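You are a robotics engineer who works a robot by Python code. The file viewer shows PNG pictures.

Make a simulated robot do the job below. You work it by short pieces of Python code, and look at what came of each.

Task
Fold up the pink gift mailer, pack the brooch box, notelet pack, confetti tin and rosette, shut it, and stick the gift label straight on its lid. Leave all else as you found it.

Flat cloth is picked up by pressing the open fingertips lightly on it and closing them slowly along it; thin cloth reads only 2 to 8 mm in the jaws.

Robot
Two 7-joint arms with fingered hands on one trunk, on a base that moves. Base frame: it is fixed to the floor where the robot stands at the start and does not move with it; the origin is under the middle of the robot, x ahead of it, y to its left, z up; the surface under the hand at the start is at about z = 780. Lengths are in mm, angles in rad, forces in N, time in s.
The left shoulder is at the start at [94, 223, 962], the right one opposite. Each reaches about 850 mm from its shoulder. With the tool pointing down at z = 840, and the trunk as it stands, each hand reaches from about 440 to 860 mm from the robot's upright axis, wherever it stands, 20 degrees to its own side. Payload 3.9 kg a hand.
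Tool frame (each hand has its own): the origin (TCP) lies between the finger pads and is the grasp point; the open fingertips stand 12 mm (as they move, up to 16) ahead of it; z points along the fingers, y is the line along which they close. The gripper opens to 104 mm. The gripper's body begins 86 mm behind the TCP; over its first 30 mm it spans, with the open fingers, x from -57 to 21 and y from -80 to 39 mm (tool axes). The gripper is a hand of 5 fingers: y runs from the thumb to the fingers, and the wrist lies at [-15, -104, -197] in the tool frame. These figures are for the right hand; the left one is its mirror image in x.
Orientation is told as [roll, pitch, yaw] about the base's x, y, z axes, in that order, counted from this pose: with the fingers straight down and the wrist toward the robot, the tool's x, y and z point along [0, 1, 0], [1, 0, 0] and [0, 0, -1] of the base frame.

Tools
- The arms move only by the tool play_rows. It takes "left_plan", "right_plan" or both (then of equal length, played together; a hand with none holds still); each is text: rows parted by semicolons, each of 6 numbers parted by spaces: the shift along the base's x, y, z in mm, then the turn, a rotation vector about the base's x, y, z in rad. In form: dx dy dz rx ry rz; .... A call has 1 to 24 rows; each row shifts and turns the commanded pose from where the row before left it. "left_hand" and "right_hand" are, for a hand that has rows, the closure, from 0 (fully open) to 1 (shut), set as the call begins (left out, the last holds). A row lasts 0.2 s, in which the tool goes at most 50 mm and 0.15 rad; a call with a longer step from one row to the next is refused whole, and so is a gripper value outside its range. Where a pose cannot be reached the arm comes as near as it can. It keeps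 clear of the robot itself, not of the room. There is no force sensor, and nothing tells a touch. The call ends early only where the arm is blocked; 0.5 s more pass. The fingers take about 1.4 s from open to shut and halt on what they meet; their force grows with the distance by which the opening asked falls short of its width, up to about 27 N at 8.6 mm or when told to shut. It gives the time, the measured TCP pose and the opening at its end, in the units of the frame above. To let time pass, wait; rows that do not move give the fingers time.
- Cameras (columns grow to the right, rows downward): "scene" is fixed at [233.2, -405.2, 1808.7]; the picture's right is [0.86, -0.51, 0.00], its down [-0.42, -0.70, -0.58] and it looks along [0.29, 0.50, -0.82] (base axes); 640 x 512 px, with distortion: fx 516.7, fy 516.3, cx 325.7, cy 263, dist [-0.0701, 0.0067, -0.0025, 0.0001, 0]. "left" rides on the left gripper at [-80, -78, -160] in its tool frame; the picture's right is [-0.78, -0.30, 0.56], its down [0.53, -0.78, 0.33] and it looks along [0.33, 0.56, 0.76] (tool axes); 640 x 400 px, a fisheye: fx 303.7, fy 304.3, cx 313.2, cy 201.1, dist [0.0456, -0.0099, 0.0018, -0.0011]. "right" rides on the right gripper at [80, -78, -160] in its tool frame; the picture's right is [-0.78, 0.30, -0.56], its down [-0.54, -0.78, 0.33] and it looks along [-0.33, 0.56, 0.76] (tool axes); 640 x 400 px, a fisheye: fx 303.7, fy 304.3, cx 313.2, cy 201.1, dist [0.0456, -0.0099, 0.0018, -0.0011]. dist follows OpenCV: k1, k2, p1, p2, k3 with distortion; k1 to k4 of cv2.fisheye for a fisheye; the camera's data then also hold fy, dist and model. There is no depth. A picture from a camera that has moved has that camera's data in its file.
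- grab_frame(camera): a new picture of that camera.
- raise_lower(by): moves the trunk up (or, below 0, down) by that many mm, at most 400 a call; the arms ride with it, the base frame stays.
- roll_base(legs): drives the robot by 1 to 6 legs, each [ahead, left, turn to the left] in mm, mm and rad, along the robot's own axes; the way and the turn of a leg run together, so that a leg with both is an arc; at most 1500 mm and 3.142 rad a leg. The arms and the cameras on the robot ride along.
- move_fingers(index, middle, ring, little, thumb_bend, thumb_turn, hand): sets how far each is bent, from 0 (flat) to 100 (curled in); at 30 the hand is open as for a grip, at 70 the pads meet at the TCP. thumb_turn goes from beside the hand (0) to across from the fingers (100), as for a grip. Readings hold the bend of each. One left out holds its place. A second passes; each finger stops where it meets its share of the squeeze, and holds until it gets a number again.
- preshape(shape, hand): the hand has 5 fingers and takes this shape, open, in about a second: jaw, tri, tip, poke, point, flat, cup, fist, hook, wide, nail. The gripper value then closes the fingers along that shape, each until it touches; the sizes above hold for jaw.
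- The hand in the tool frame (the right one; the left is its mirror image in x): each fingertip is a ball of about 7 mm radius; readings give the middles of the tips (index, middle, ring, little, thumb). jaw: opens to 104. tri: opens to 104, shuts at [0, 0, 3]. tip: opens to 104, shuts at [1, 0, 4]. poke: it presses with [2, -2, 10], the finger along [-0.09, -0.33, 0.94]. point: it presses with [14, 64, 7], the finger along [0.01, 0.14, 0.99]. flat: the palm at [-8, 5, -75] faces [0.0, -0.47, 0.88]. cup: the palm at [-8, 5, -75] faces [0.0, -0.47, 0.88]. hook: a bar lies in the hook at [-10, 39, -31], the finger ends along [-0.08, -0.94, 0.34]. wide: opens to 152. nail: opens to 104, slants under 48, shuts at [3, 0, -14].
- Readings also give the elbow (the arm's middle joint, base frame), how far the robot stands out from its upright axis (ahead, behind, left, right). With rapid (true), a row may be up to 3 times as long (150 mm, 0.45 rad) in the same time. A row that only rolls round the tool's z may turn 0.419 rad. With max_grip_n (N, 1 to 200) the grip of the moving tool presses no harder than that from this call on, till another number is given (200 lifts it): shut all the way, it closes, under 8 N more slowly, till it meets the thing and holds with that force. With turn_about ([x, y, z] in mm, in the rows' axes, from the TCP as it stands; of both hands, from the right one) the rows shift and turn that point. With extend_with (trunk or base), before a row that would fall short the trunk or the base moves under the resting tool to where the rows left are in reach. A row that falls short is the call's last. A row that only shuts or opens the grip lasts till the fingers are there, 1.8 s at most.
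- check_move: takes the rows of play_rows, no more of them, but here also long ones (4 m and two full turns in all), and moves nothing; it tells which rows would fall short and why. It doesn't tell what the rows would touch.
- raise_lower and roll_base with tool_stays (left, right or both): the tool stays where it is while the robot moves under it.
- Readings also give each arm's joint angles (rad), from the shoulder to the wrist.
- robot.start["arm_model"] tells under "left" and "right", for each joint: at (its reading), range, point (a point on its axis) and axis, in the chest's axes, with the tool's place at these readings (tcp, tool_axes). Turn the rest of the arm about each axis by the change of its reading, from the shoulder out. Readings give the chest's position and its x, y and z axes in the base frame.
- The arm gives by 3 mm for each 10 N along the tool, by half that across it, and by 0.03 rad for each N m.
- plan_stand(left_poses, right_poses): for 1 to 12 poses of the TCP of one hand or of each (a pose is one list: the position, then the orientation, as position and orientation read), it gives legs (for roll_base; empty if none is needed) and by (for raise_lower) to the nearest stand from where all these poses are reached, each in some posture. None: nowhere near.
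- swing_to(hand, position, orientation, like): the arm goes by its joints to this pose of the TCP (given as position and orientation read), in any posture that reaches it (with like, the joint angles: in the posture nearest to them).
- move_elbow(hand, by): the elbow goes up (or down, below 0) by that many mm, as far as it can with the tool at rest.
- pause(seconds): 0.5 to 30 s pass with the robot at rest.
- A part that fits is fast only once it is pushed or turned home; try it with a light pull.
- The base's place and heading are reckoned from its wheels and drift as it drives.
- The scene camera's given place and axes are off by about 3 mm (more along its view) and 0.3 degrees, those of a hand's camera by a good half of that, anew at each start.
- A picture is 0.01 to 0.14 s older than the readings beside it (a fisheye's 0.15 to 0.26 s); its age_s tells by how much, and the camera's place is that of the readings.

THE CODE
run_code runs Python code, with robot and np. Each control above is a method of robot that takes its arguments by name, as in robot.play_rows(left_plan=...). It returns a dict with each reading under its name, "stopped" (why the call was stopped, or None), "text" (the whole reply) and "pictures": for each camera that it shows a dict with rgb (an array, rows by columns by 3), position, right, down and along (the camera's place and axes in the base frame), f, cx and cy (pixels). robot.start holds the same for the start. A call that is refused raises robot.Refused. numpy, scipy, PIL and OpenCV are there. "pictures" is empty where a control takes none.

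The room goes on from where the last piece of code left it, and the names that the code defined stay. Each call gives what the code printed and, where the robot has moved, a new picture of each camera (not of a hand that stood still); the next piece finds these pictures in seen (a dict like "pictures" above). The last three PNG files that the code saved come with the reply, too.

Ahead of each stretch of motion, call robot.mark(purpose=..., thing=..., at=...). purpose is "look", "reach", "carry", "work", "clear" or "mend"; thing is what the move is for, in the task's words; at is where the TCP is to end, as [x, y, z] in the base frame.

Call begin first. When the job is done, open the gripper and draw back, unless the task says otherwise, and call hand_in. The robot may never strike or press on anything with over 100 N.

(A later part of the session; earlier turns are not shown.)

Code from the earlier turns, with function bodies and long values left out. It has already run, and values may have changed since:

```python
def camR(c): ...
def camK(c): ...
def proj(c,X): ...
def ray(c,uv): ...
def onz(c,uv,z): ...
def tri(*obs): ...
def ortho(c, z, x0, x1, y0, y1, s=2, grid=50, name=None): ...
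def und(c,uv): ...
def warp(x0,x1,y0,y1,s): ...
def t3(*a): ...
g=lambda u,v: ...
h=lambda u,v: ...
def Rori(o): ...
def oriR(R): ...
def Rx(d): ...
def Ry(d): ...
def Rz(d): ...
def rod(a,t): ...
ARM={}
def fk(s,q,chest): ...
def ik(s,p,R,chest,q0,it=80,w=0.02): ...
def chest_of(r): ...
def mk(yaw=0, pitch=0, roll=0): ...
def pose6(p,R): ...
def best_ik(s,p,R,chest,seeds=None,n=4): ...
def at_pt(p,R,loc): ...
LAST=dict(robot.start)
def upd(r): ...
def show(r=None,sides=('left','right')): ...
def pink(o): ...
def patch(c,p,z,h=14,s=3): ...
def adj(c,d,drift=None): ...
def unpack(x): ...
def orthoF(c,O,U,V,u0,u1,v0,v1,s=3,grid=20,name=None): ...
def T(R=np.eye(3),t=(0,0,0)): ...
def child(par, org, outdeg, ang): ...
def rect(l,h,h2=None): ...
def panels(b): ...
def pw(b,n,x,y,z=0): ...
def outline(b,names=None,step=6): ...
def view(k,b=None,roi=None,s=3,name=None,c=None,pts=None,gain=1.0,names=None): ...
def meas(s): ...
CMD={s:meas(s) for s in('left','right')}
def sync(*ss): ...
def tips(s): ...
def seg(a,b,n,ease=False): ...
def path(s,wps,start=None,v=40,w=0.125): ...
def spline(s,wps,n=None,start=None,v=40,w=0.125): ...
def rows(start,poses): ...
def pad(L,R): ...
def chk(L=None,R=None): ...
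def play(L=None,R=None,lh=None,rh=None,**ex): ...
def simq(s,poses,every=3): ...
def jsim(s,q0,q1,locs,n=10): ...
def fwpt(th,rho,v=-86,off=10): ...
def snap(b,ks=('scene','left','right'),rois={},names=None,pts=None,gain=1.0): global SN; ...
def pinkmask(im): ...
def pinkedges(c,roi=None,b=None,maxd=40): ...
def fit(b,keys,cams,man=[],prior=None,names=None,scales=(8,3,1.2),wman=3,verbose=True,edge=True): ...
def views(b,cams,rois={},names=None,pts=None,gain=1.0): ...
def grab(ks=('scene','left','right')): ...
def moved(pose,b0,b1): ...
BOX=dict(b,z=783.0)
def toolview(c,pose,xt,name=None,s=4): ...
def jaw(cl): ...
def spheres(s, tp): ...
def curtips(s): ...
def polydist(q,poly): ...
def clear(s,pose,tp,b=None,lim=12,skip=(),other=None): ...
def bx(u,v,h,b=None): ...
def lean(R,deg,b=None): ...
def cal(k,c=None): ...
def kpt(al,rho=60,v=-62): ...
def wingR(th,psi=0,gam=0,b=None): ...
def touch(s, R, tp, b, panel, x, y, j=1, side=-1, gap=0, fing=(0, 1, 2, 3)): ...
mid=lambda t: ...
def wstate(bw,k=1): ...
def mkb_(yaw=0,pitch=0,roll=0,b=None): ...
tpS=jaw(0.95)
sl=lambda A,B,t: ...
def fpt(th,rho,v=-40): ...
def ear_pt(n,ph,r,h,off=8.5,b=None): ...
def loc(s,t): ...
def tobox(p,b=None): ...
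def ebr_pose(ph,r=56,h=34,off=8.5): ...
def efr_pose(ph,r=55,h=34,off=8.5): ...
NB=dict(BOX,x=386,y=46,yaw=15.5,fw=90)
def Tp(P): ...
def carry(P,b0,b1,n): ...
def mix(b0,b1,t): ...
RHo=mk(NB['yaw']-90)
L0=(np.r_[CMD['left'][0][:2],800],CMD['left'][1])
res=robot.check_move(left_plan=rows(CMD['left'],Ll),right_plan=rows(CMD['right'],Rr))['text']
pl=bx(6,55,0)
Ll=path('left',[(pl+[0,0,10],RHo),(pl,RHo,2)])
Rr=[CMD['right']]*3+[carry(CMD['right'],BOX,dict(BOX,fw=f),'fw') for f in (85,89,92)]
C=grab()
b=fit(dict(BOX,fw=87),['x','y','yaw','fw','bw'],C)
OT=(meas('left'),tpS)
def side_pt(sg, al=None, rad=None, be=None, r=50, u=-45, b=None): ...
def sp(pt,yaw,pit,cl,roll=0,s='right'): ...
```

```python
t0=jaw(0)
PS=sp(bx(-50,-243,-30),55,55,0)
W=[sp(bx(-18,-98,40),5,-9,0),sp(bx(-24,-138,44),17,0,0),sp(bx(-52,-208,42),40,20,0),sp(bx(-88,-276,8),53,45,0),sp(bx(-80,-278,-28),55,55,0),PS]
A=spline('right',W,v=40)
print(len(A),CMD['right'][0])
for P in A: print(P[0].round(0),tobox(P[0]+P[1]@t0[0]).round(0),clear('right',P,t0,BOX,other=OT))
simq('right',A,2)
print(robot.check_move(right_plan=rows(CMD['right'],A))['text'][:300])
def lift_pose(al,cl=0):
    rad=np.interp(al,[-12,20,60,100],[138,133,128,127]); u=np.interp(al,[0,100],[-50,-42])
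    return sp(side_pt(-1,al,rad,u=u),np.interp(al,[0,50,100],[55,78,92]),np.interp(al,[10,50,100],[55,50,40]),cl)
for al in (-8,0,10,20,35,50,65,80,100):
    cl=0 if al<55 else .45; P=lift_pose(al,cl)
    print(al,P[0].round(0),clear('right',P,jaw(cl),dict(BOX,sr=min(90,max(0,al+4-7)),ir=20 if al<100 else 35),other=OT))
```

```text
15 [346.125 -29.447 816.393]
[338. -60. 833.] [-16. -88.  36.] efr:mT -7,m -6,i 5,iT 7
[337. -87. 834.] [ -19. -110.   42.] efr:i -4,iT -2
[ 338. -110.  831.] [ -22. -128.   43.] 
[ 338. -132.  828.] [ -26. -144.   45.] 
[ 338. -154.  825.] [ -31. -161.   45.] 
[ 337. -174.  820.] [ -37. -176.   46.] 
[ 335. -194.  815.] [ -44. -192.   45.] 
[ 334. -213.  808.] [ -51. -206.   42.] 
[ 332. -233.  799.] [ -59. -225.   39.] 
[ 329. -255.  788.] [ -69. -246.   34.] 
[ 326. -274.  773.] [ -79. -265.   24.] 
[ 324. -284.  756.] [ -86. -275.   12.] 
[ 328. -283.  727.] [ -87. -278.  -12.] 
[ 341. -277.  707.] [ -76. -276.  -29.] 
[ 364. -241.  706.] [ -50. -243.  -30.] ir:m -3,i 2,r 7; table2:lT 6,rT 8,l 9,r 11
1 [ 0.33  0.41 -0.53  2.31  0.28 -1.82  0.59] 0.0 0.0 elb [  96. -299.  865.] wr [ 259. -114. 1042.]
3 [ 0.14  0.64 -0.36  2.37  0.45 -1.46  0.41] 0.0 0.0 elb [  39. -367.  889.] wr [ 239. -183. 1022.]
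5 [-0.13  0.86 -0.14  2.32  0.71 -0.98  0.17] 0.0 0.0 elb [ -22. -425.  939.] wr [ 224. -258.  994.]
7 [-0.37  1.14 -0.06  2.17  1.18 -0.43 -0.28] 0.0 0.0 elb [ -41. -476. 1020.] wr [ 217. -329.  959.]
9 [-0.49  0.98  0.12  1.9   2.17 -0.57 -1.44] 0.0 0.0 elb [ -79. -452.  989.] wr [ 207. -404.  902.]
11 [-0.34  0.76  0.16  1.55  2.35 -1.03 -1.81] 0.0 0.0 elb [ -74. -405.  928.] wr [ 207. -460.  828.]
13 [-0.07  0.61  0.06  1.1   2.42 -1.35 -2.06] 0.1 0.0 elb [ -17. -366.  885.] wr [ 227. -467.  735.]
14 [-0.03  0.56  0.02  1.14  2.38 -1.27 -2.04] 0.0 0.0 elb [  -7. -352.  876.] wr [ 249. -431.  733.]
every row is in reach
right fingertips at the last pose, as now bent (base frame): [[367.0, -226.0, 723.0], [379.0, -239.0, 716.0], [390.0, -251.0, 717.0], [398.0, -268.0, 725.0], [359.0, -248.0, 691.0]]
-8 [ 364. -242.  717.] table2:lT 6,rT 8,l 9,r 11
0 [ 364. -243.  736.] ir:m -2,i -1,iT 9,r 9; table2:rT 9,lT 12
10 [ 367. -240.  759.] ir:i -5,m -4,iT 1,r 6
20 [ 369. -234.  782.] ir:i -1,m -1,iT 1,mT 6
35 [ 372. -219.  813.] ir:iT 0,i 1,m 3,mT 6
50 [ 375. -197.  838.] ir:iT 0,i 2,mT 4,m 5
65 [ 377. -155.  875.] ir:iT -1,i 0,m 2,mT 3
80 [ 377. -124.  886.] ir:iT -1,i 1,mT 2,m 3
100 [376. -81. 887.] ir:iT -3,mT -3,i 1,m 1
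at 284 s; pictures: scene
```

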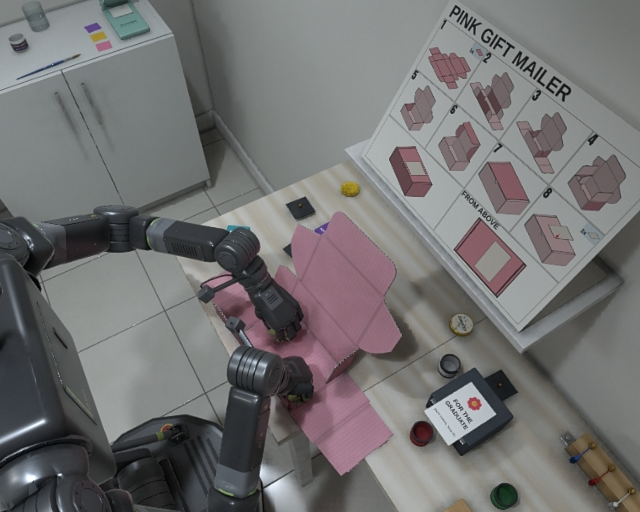

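```python
PS=sp(bx(-53,-244,-33),55,55,0)
W=[sp(bx(-18,-100,40),6,-10,0),sp(bx(-24,-138,44),22,-3,0),sp(bx(-52,-208,42),48,14,0),sp(bx(-88,-276,8),56,43,0),sp(bx(-82,-278,-30),55,55,0),PS]
A=spline('right',W,v=40)
simq('right',A,3)
robot.mark(purpose='reach',thing='right side panel of the mailer',at=[float(v) for v in PS[0]])
r=play(R=A,rh=0)
C=grab(); b=fit(dict(BOX),['fw'],C); views(b,C,{'scene':(140,170,490,490)})
print(tobox(tips('right')).round(0))
```

```text
2 [ 0.29  0.5  -0.44  2.32  0.42 -1.71  0.45] 0.0 0.0 elb [  83. -328.  875.] wr [ 263. -149. 1041.]
5 [ 0.02  0.79 -0.16  2.29  0.82 -1.2   0.05] 0.0 0.0 elb [   9. -409.  921.] wr [ 250. -253. 1015.]
8 [-0.27  0.97  0.07  2.06  1.49 -0.79 -0.71] 0.0 0.0 elb [ -42. -450.  974.] wr [ 247. -357.  968.]
11 [-0.32  0.74  0.24  1.65  2.1  -1.05 -1.56] 0.0 0.0 elb [ -71. -403.  925.] wr [ 222. -453.  868.]
14 [-0.07  0.53  0.19  1.09  2.28 -1.41 -2.01] 0.1 0.0 elb [ -17. -347.  873.] wr [ 224. -468.  733.]
15 [-0.03  0.48  0.14  1.13  2.24 -1.34 -1.99] 0.0 0.0 elb [  -7. -332.  864.] wr [ 246. -433.  730.]
left at [400.2  94.2 795.6] err [ 1.3 -0.4  7.1] [ 0.2 -0.2  0.2] gap 4.8 q [0.747, 0.546, -0.913, 1.796, 1.114, -1.192, -0.4]
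right at [ 360.9 -245.1  704. ] err [ 0.1 -2.3  1.1] [ 0.1  0.3 -0.1] gap 98.3 q [-0.031, 0.442, 0.211, 1.15, 2.171, -1.367, -1.951]
{'fw': 86.4} n {'scene': 377, 'left': 265, 'right': 299} med 0.74
[[ -53. -247.  -34.]
 [ -39. -258.  -33.]
 [ -30. -271.  -30.]
 [ -29. -294.  -20.]
 [ -96. -303. -128.]]
at 287 s; pictures: scene, right, a.png, b.png, c.png
```

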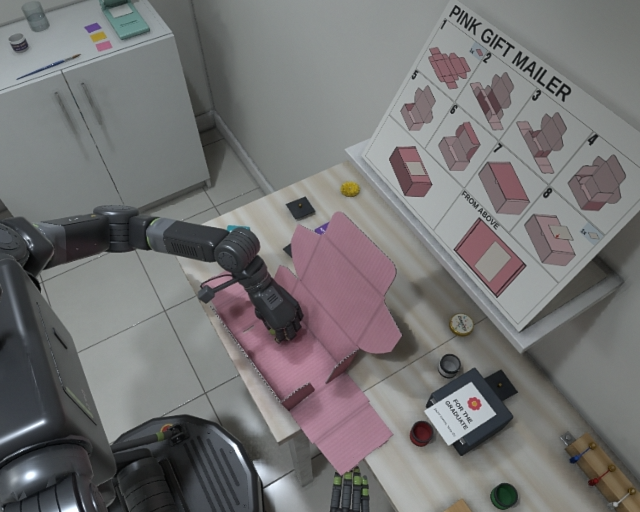

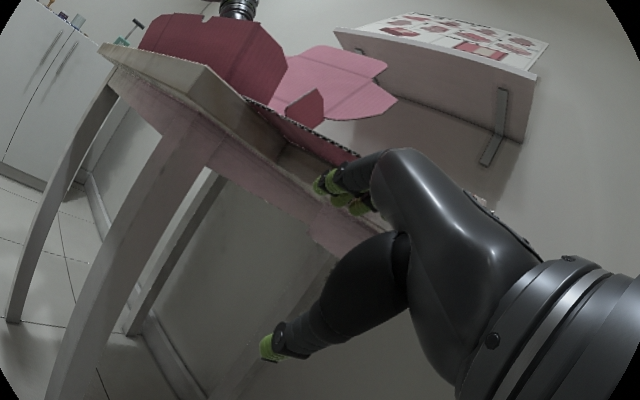

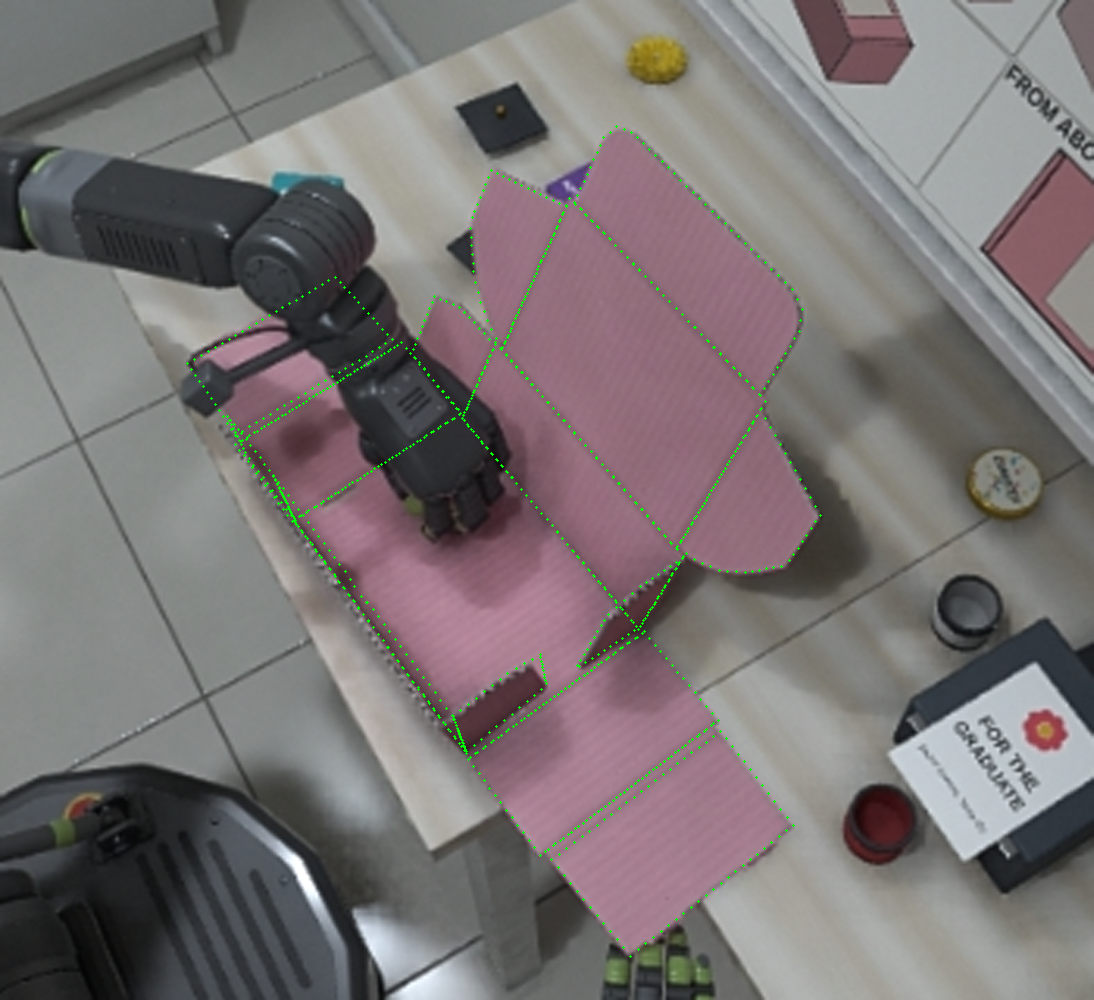

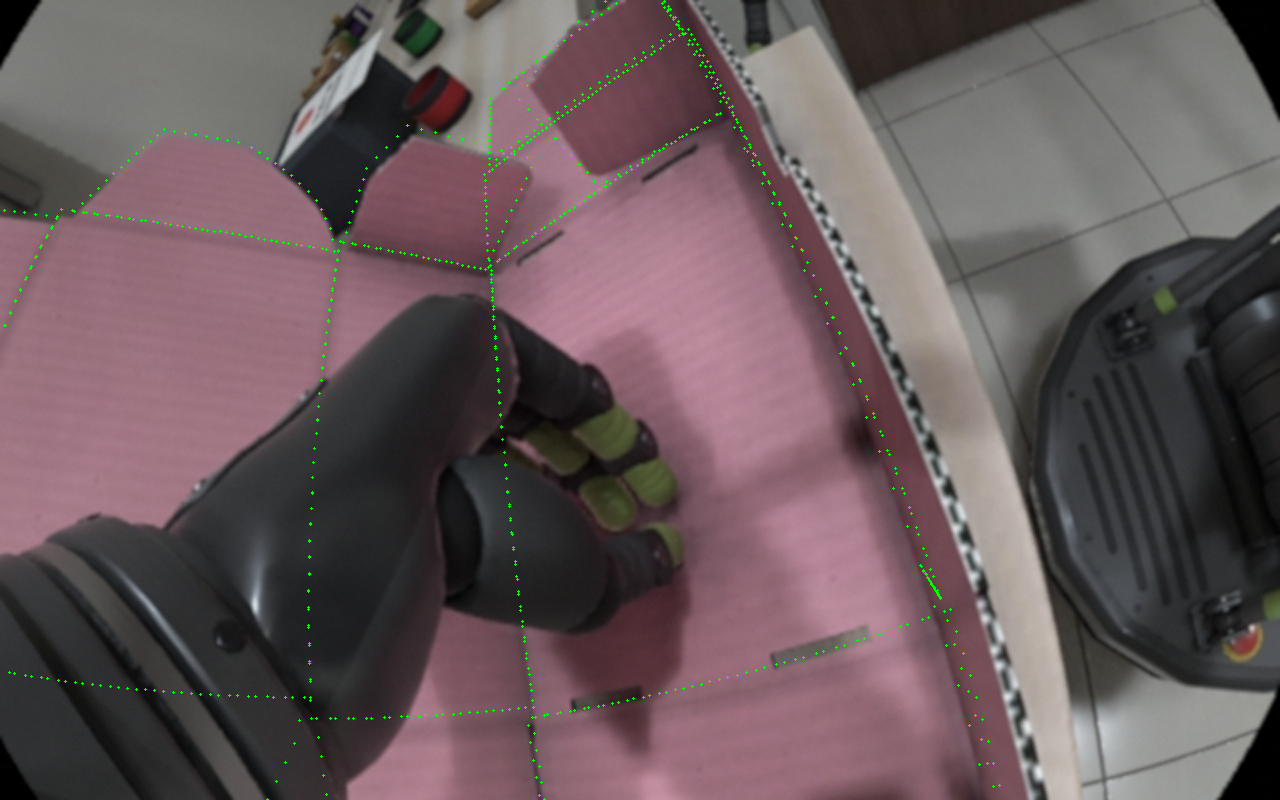

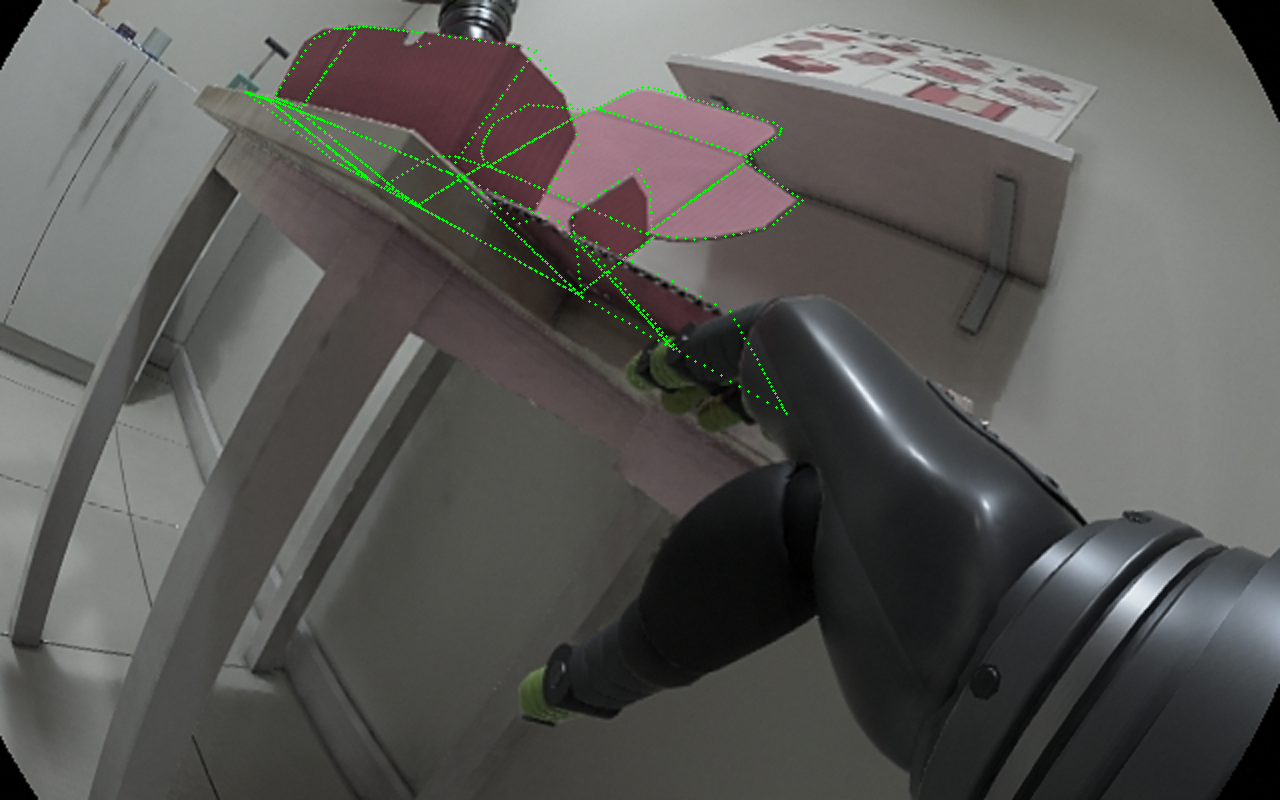

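```python
BOX.update(fw=85,efr=91)
def lift_pose(al,cl=0):
    rad=np.interp(al,[-12,20,60,100],[136,131,128,127]); u=np.interp(al,[0,100],[-52,-42])
    return sp(side_pt(-1,al,rad,u=u),np.interp(al,[0,50,100],[55,78,92]),np.interp(al,[10,50,100],[55,50,40]),cl)
S=[lift_pose(a) for a in (-9,-3,4,12,20,28,36,44,52)]
robot.mark(purpose='work',thing='right side wall of the mailer',at=[float(v) for v in S[-1][0]])
r=play(R=S)
C=grab(); b=fit(dict(BOX,sr=50,ir=15),['sr','ir'],C); views(b,C,{'scene':(140,170,490,490)})
print(tobox(tips('right')).round(0))
```

```text
left at [401.3  93.4 794.3] err [ 2.4 -1.2  5.8] [ 0.2 -0.2  0.2] gap 5.7 q [0.745, 0.546, -0.913, 1.794, 1.115, -1.19, -0.403]
right at [ 373.6 -193.8  842.1] err [-0.3 -0.5  1.2] [-0.3  0.3 -0.2] gap 95.5 q [0.145, 0.654, 0.014, 1.485, 2.15, -1.433, -1.525]
{'sr': 53.2, 'ir': 10.3} n {'scene': 351, 'left': 267, 'right': 342} med 0.74
[[ -47. -187.  104.]
 [ -30. -191.  103.]
 [ -16. -200.  104.]
 [  -6. -220.  116.]
 [ -67. -265.   14.]]
at 291 s; pictures: scene, right, a.png, b.png, c.png
```

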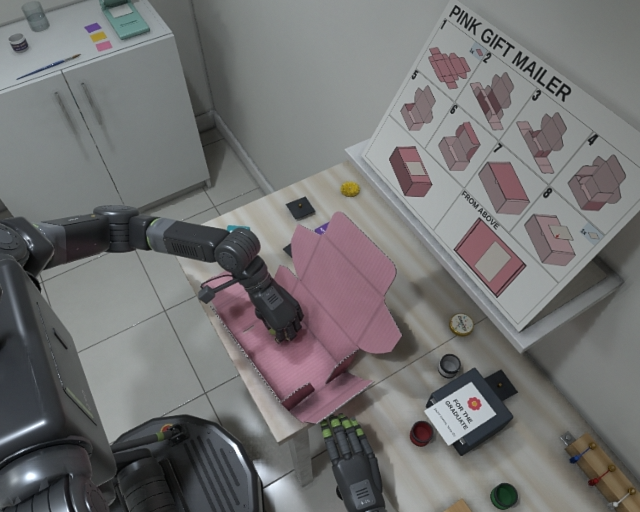

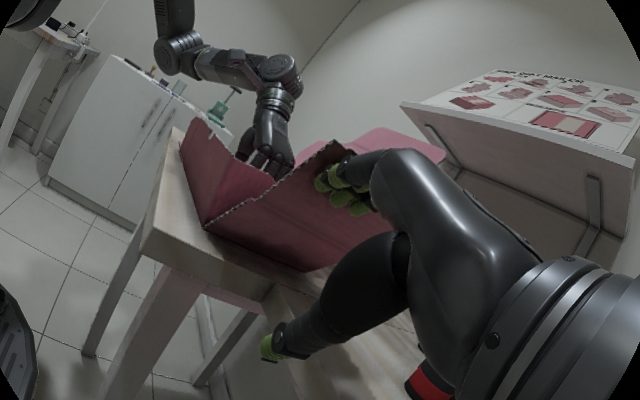

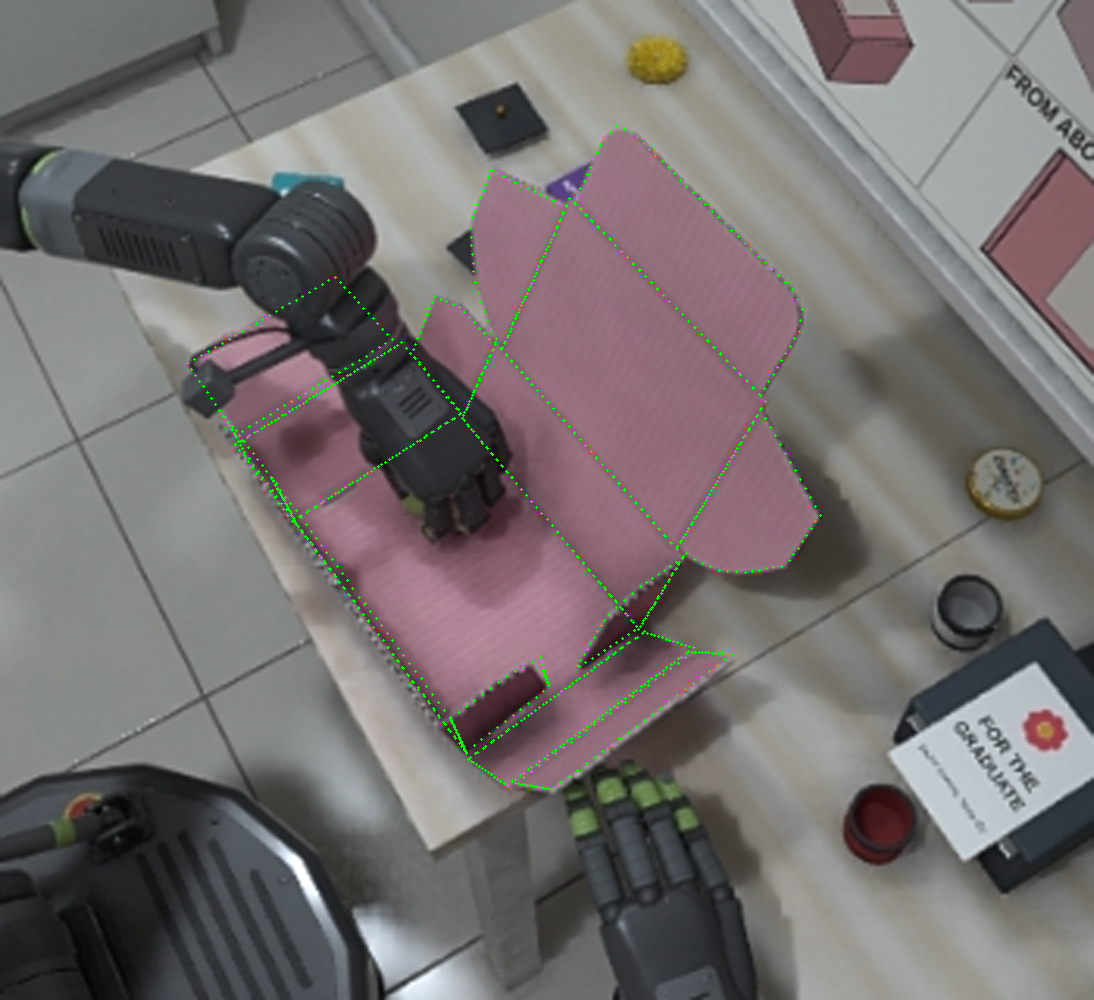

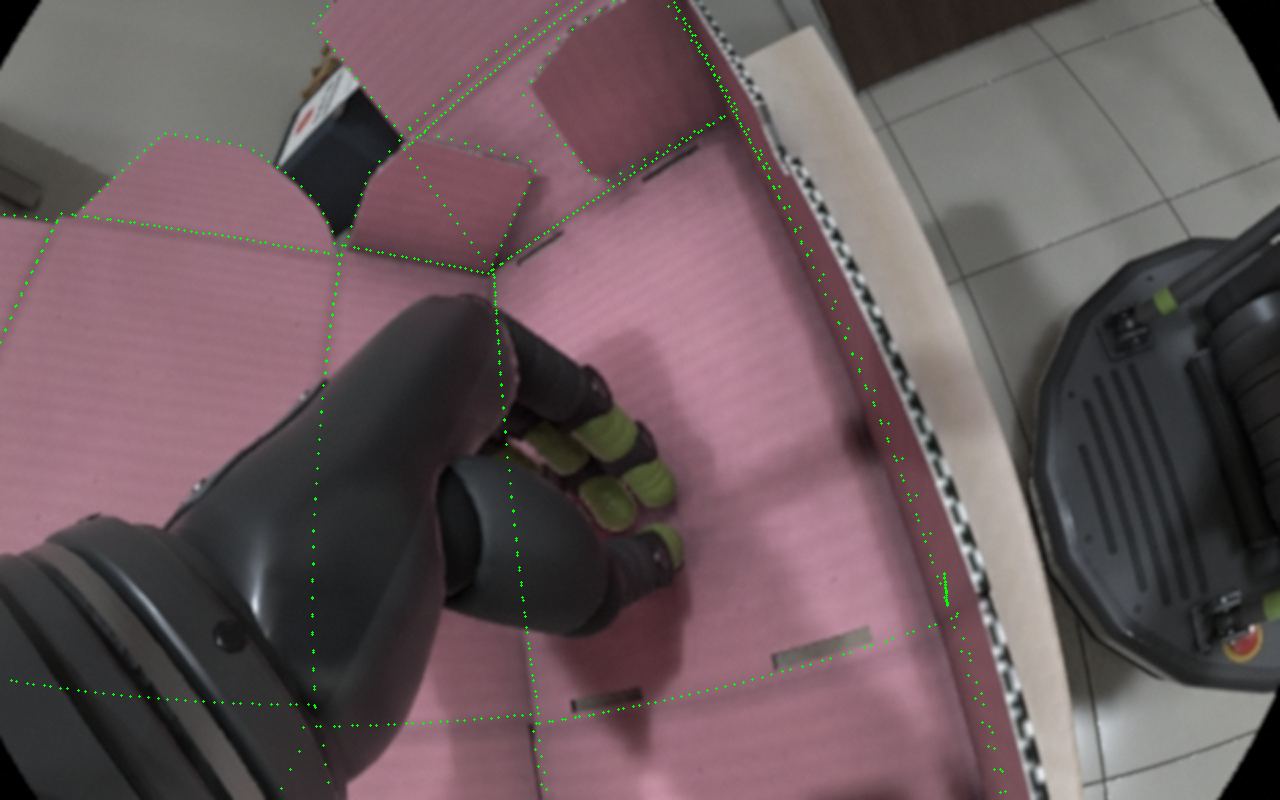

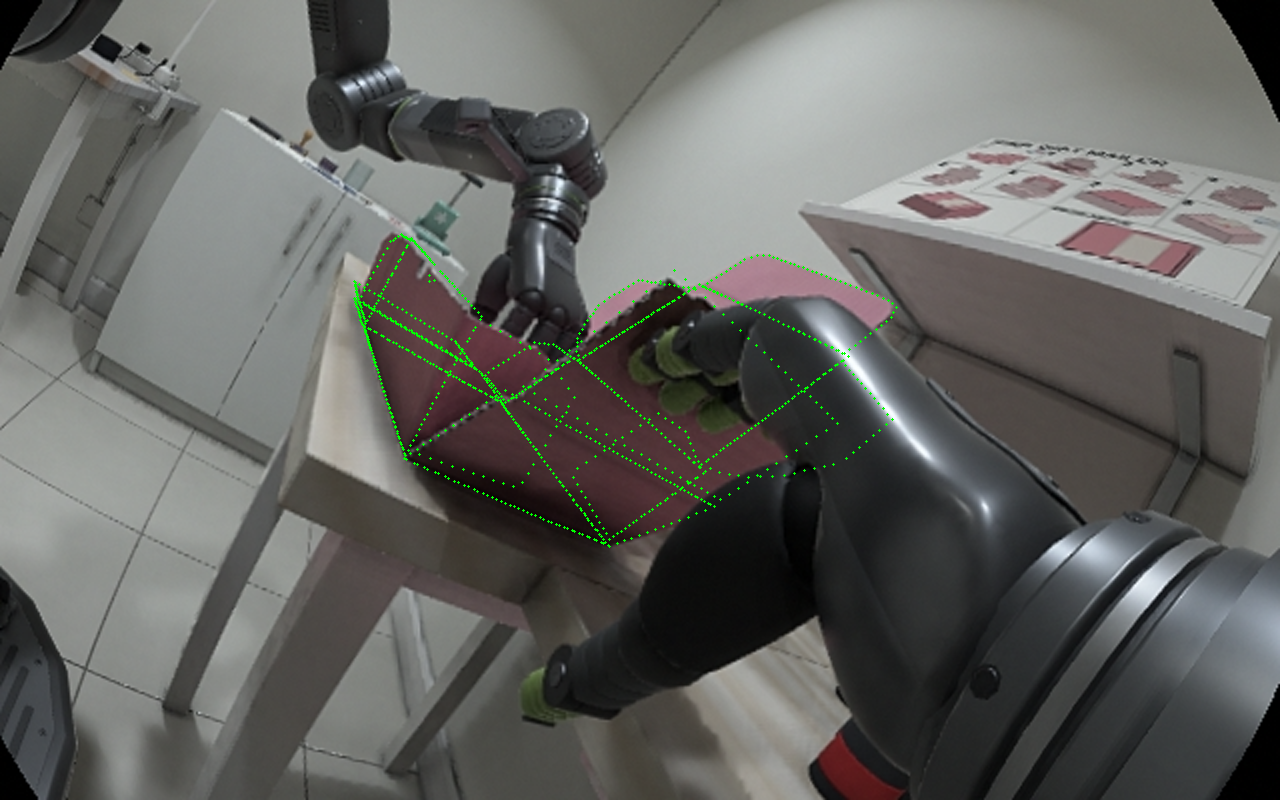

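```python
S=[lift_pose(a,c) for a,c in ((58,.22),(65,.4),(72,.45),(79,.45),(86,.45),(93,.45),(99,.45))]
robot.mark(purpose='work',thing='right side wall of the mailer',at=[float(v) for v in S[-1][0]])
r=play(R=S,rh=0.45)
C=grab(); b=fit(dict(BOX,sr=89,ir=32),['sr','ir'],C); views(b,C,{'scene':(140,170,490,490)})
print(tobox(tips('right')).round(0),LAST['right_fingertips'])
```

```text
left at [401.3  93.4 794. ] err [ 2.4 -1.2  5.5] [ 0.3 -0.2  0.2] gap 7.4 q [0.745, 0.546, -0.915, 1.794, 1.114, -1.192, -0.401]
right at [376.3 -84.  888.4] err [ 0.6 -1.2  0.8] [-0.1 -0.1 -0.2] gap 56.5 q [0.396, 0.602, -0.255, 1.688, 1.953, -1.391, -1.236]
{'sr': 97.0, 'ir': 19.6} n {'scene': 289, 'left': 428, 'right': 492} med 0.93
[[ -42.  -91.  124.]
 [ -25.  -90.  126.]
 [  -9.  -94.  128.]
 [   5. -102.  140.]
 [ -40. -144.   81.]] [[5.8, 33.3, 4.1], [-10.8, 35.9, 4.5], [-27.2, 35.6, 0.5], [-41.5, 38.3, -12.7], [-0.4, -35.4, 3.3]]
at 292 s; pictures: scene, right, a.png, b.png, c.png
```

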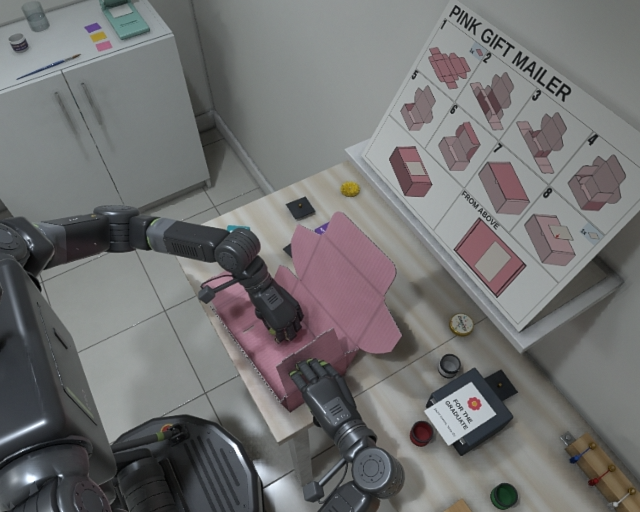

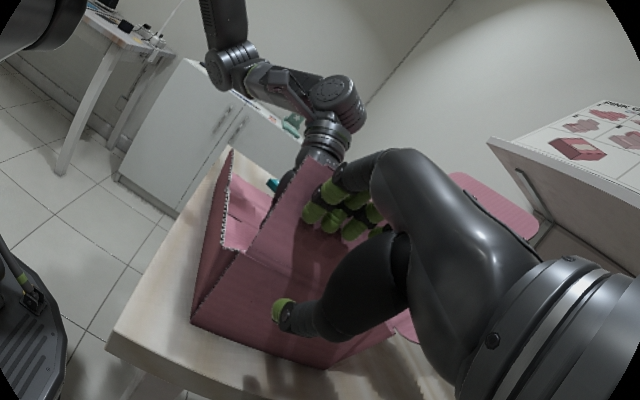

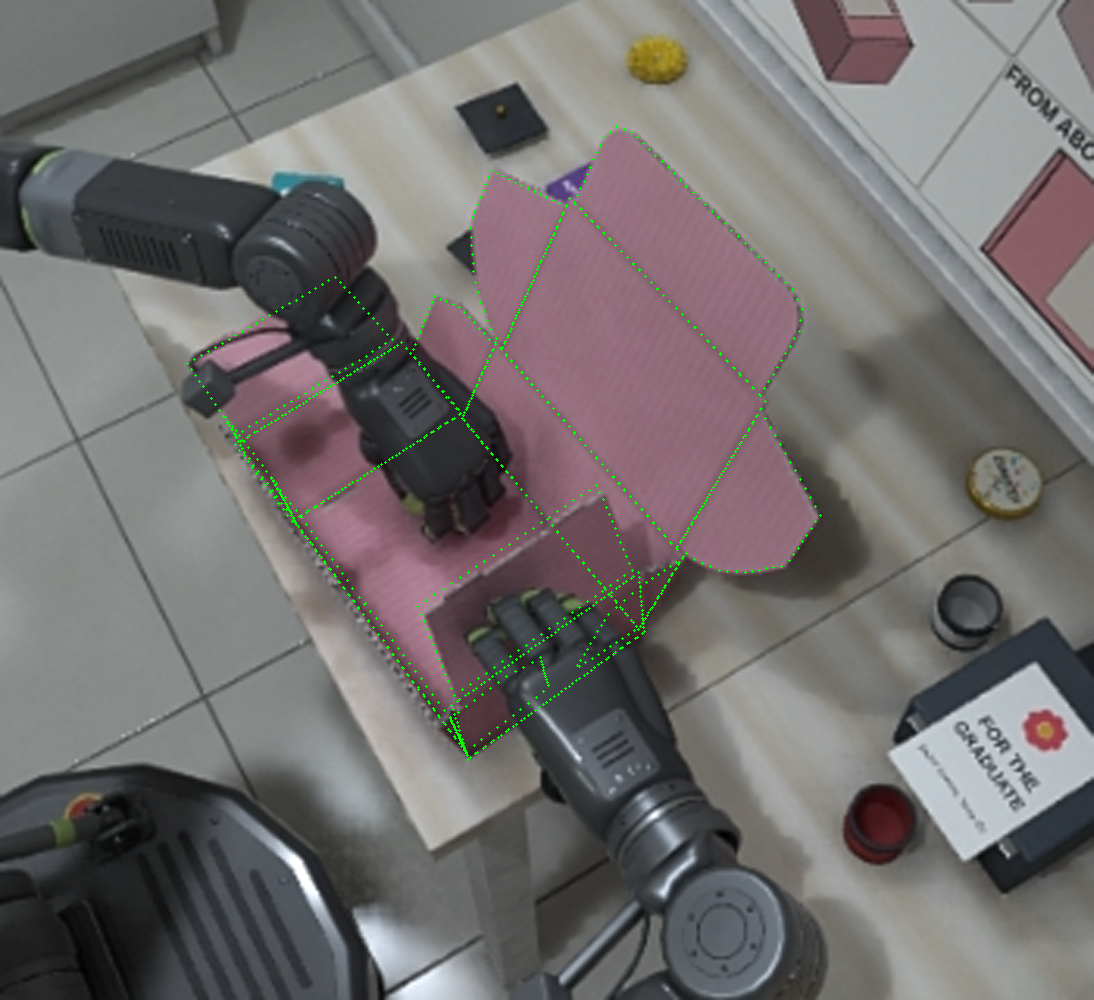

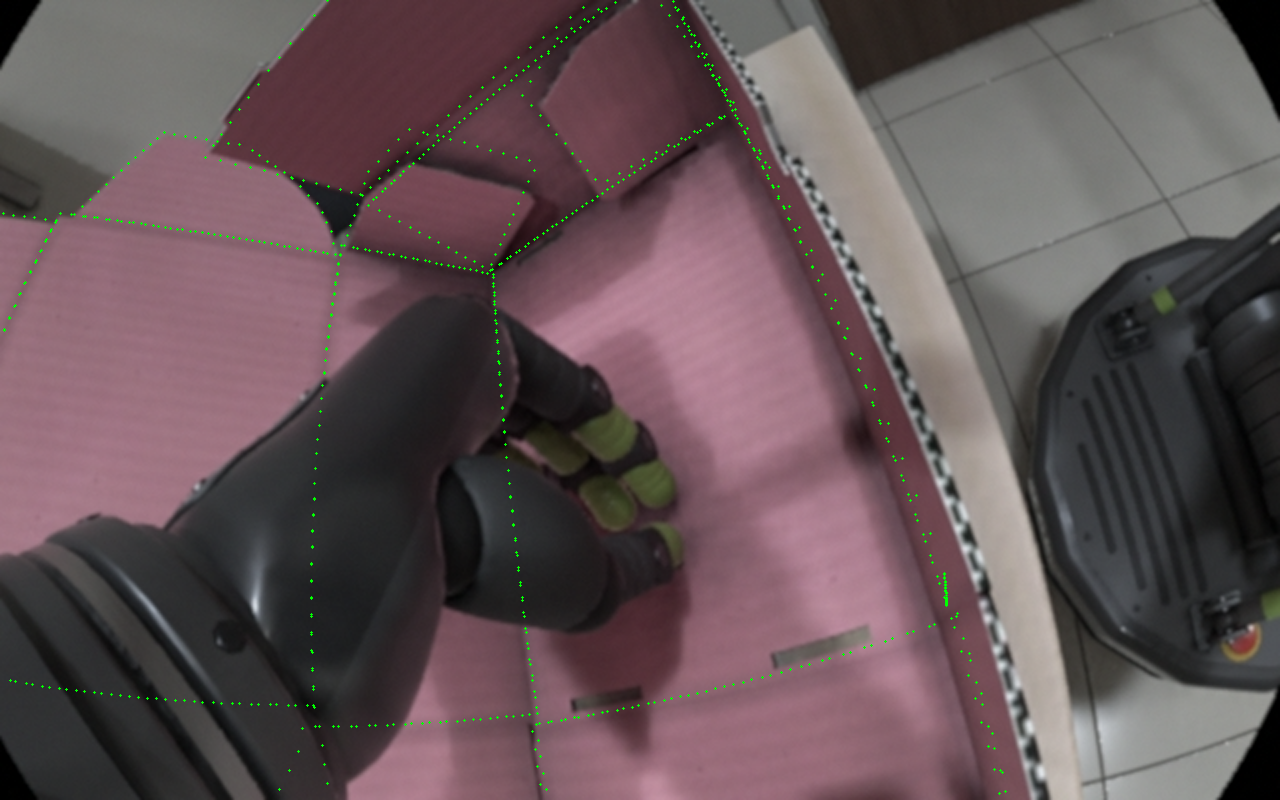

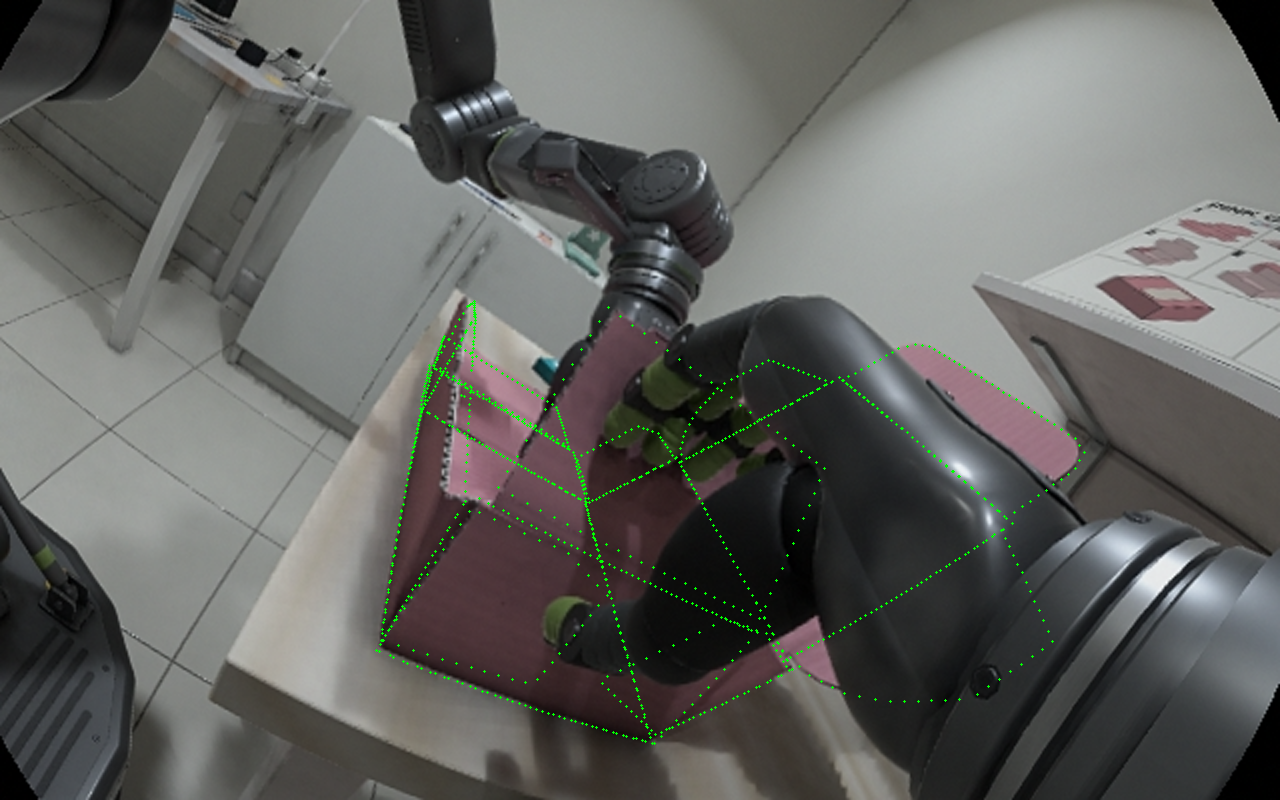

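```python
def P2(x,y): return np.array([(x+0.5)/2-0.5,(y+0.5)/2-0.5])
man=[('left',P2(420,163),'ebr',(68,62)),('left',P2(533,198),'ebr',(68,5)),('left',P2(540,103),'efr',(68,-62)),('left',P2(610,196),'efr',(68,-5)),('left',P2(577,55),'efr',(43,-74)),
('right',P2(443,494),'fw',(78,104.3)),('right',P2(470,502),'sr',(78.5,-73)),('right',P2(384,643),'sr',(0,-73)),('right',P2(650,737),'sr',(0,73)),('right',P2(619,315),'ir',(76,-66)),('left',P2(212,152),'ir',(76,66))]
for k,uv,n,l in man: print(k,n,l,uv.round(0),proj(C[k],pw(b,n,*l)).round(0))
b=fit(dict(b,efr=99,ebr=100,fw=80),['x','y','yaw','sr','ir','fw','efr','ebr','bw'],C,man=man)
views(b,C,{'scene':(230,300,400,440),'left':(60,0,460,200),'right':(140,120,420,400)},gain=1.5)
```

```text
left ebr (68, 62) [210.  81.] [204.  64.]
left ebr (68, 5) [266.  99.] [266.  81.]
left efr (68, -62) [270.  51.] [261.  47.]
left efr (68, -5) [305.  98.] [298.  90.]
left efr (43, -74) [288.  27.] [278.  19.]
right fw (78, 104.3) [221. 247.] [232. 250.]
right sr (78.5, -73) [235. 251.] [239. 249.]
right sr (0, -73) [192. 321.] [188. 325.]
right sr (0, 73) [325. 368.] [327. 371.]
right ir (76, -66) [309. 157.] [304. 153.]
left ir (76, 66) [106.  76.] [102.  78.]
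{'x': 400.9, 'y': 41.5, 'yaw': 6.6, 'sr': 94.7, 'ir': 20.7, 'fw': 81.7, 'efr': 109.1, 'ebr': 100.1, 'bw': 64.3} n {'scene': 295, 'left': 693, 'right': 497} med 0.73
at 292 s; pictures: a.png, b.png, c.png
```

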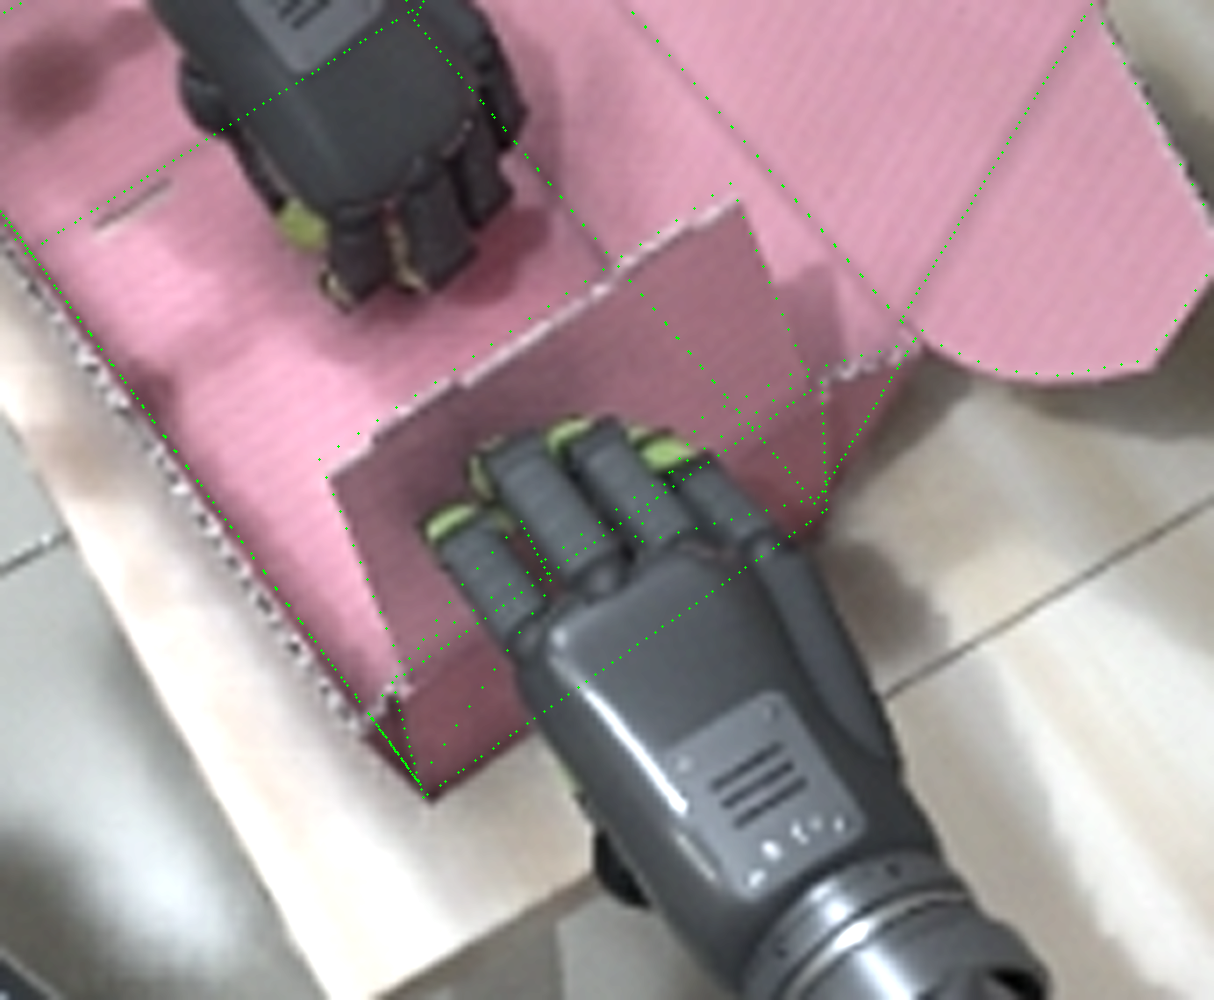

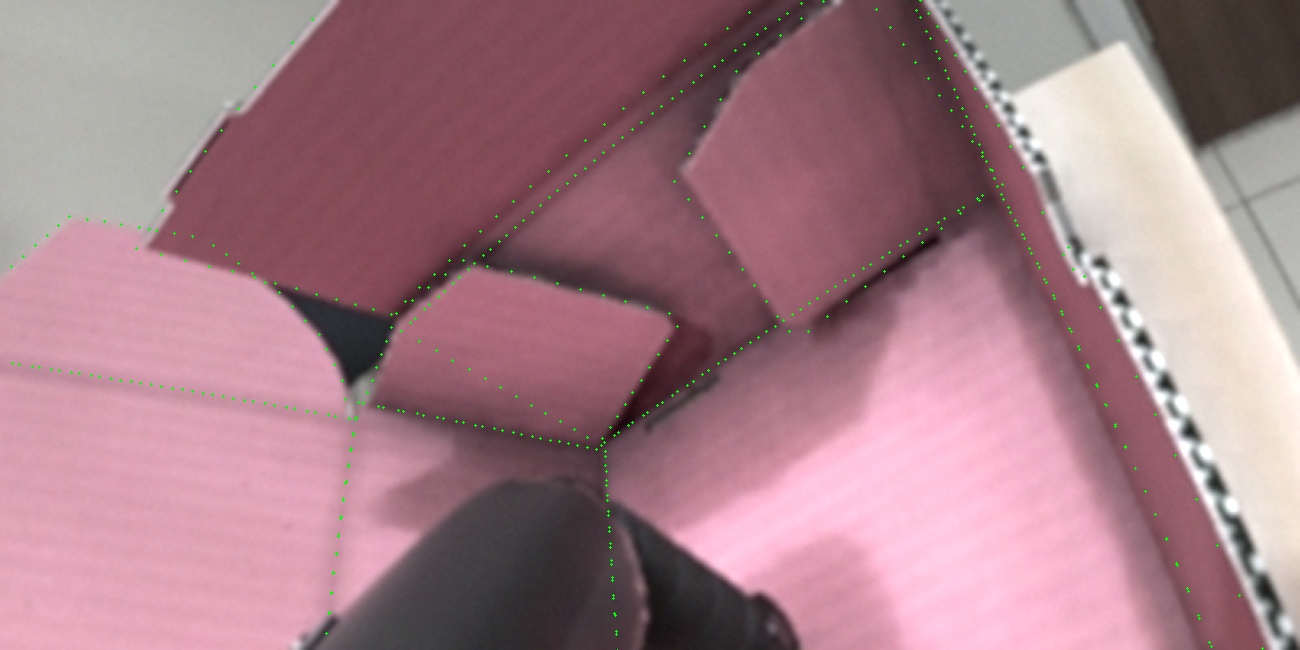

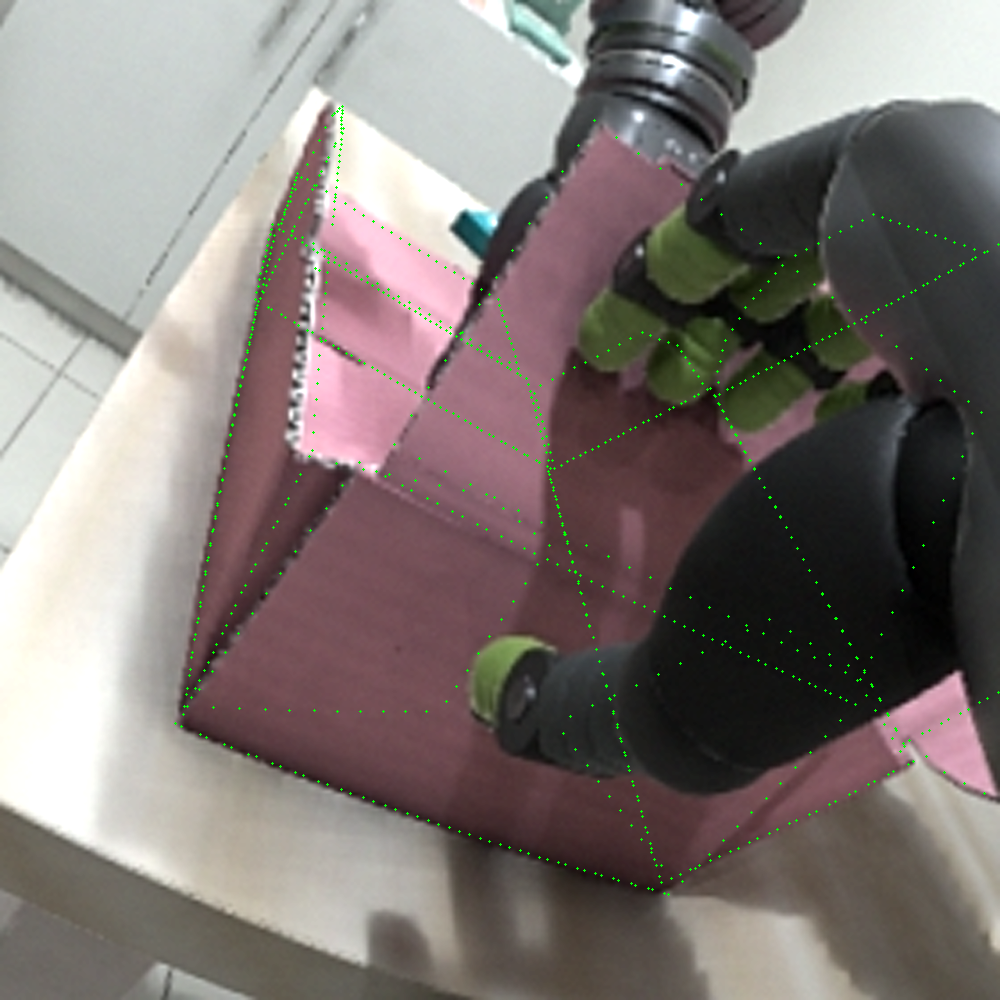

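```python
BOX.update(x=400.8,y=41,yaw=6.7)
def fold_pose(be,cl=.45,r=None):
    r=r or np.interp(be,[30,90],[46,50])
    return sp(side_pt(-1,be=be,r=r,u=np.interp(be,[30,90],[-42,-38])),np.interp(be,[30,80],[92,96.7]),np.interp(be,[30,90,110,180],[40,27,26,0]),cl)
S=[fold_pose(a) for a in (42,52,62,72,82)]
for P in S: print(tobox(P[0]+jaw(.45)[[0,4]]@P[1].T).round(0).tolist())
robot.mark(purpose='work',thing='right inner panel of the mailer',at=[float(v) for v in S[-1][0]])
r=play(R=S)
C=grab(); b=fit(dict(b,sr=92,ir=80),['sr','ir','fw','bw'],C)
views(b,C,{'scene':(230,300,400,440),'left':(60,0,460,200),'right':(140,120,420,400)},gain=1.5)
print(tobox(tips('right')).round(0))
```

```text
[[-41.0, -81.0, 125.0], [-39.0, -139.0, 82.0]]
[[-41.0, -73.0, 120.0], [-37.0, -133.0, 79.0]]
[[-40.0, -66.0, 114.0], [-36.0, -127.0, 76.0]]
[[-39.0, -60.0, 107.0], [-34.0, -123.0, 71.0]]
[[-39.0, -56.0, 99.0], [-33.0, -120.0, 65.0]]
left at [400.8  93.7 794.4] err [ 1.9 -0.9  5.9] [ 0.2 -0.2  0.2] gap 5.5 q [0.745, 0.546, -0.915, 1.796, 1.115, -1.19, -0.401]
right at [379.1 -50.  869.9] err [0.2 1.  2.8] [-0.1 -0.3  0. ] gap 59.1 q [0.536, 0.565, -0.424, 1.686, 1.777, -1.422, -1.148]
{'sr': 97.2, 'ir': 67.9, 'fw': 79.9, 'bw': 66.9} n {'scene': 318, 'left': 600, 'right': 526} med 0.8
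[[ -38.  -54.  102.]
 [ -22.  -55.  102.]
 [  -5.  -56.  104.]
 [   9.  -60.  117.]
 [ -32. -119.   67.]]
at 294 s; pictures: scene, right, a.png, b.png, c.png
```

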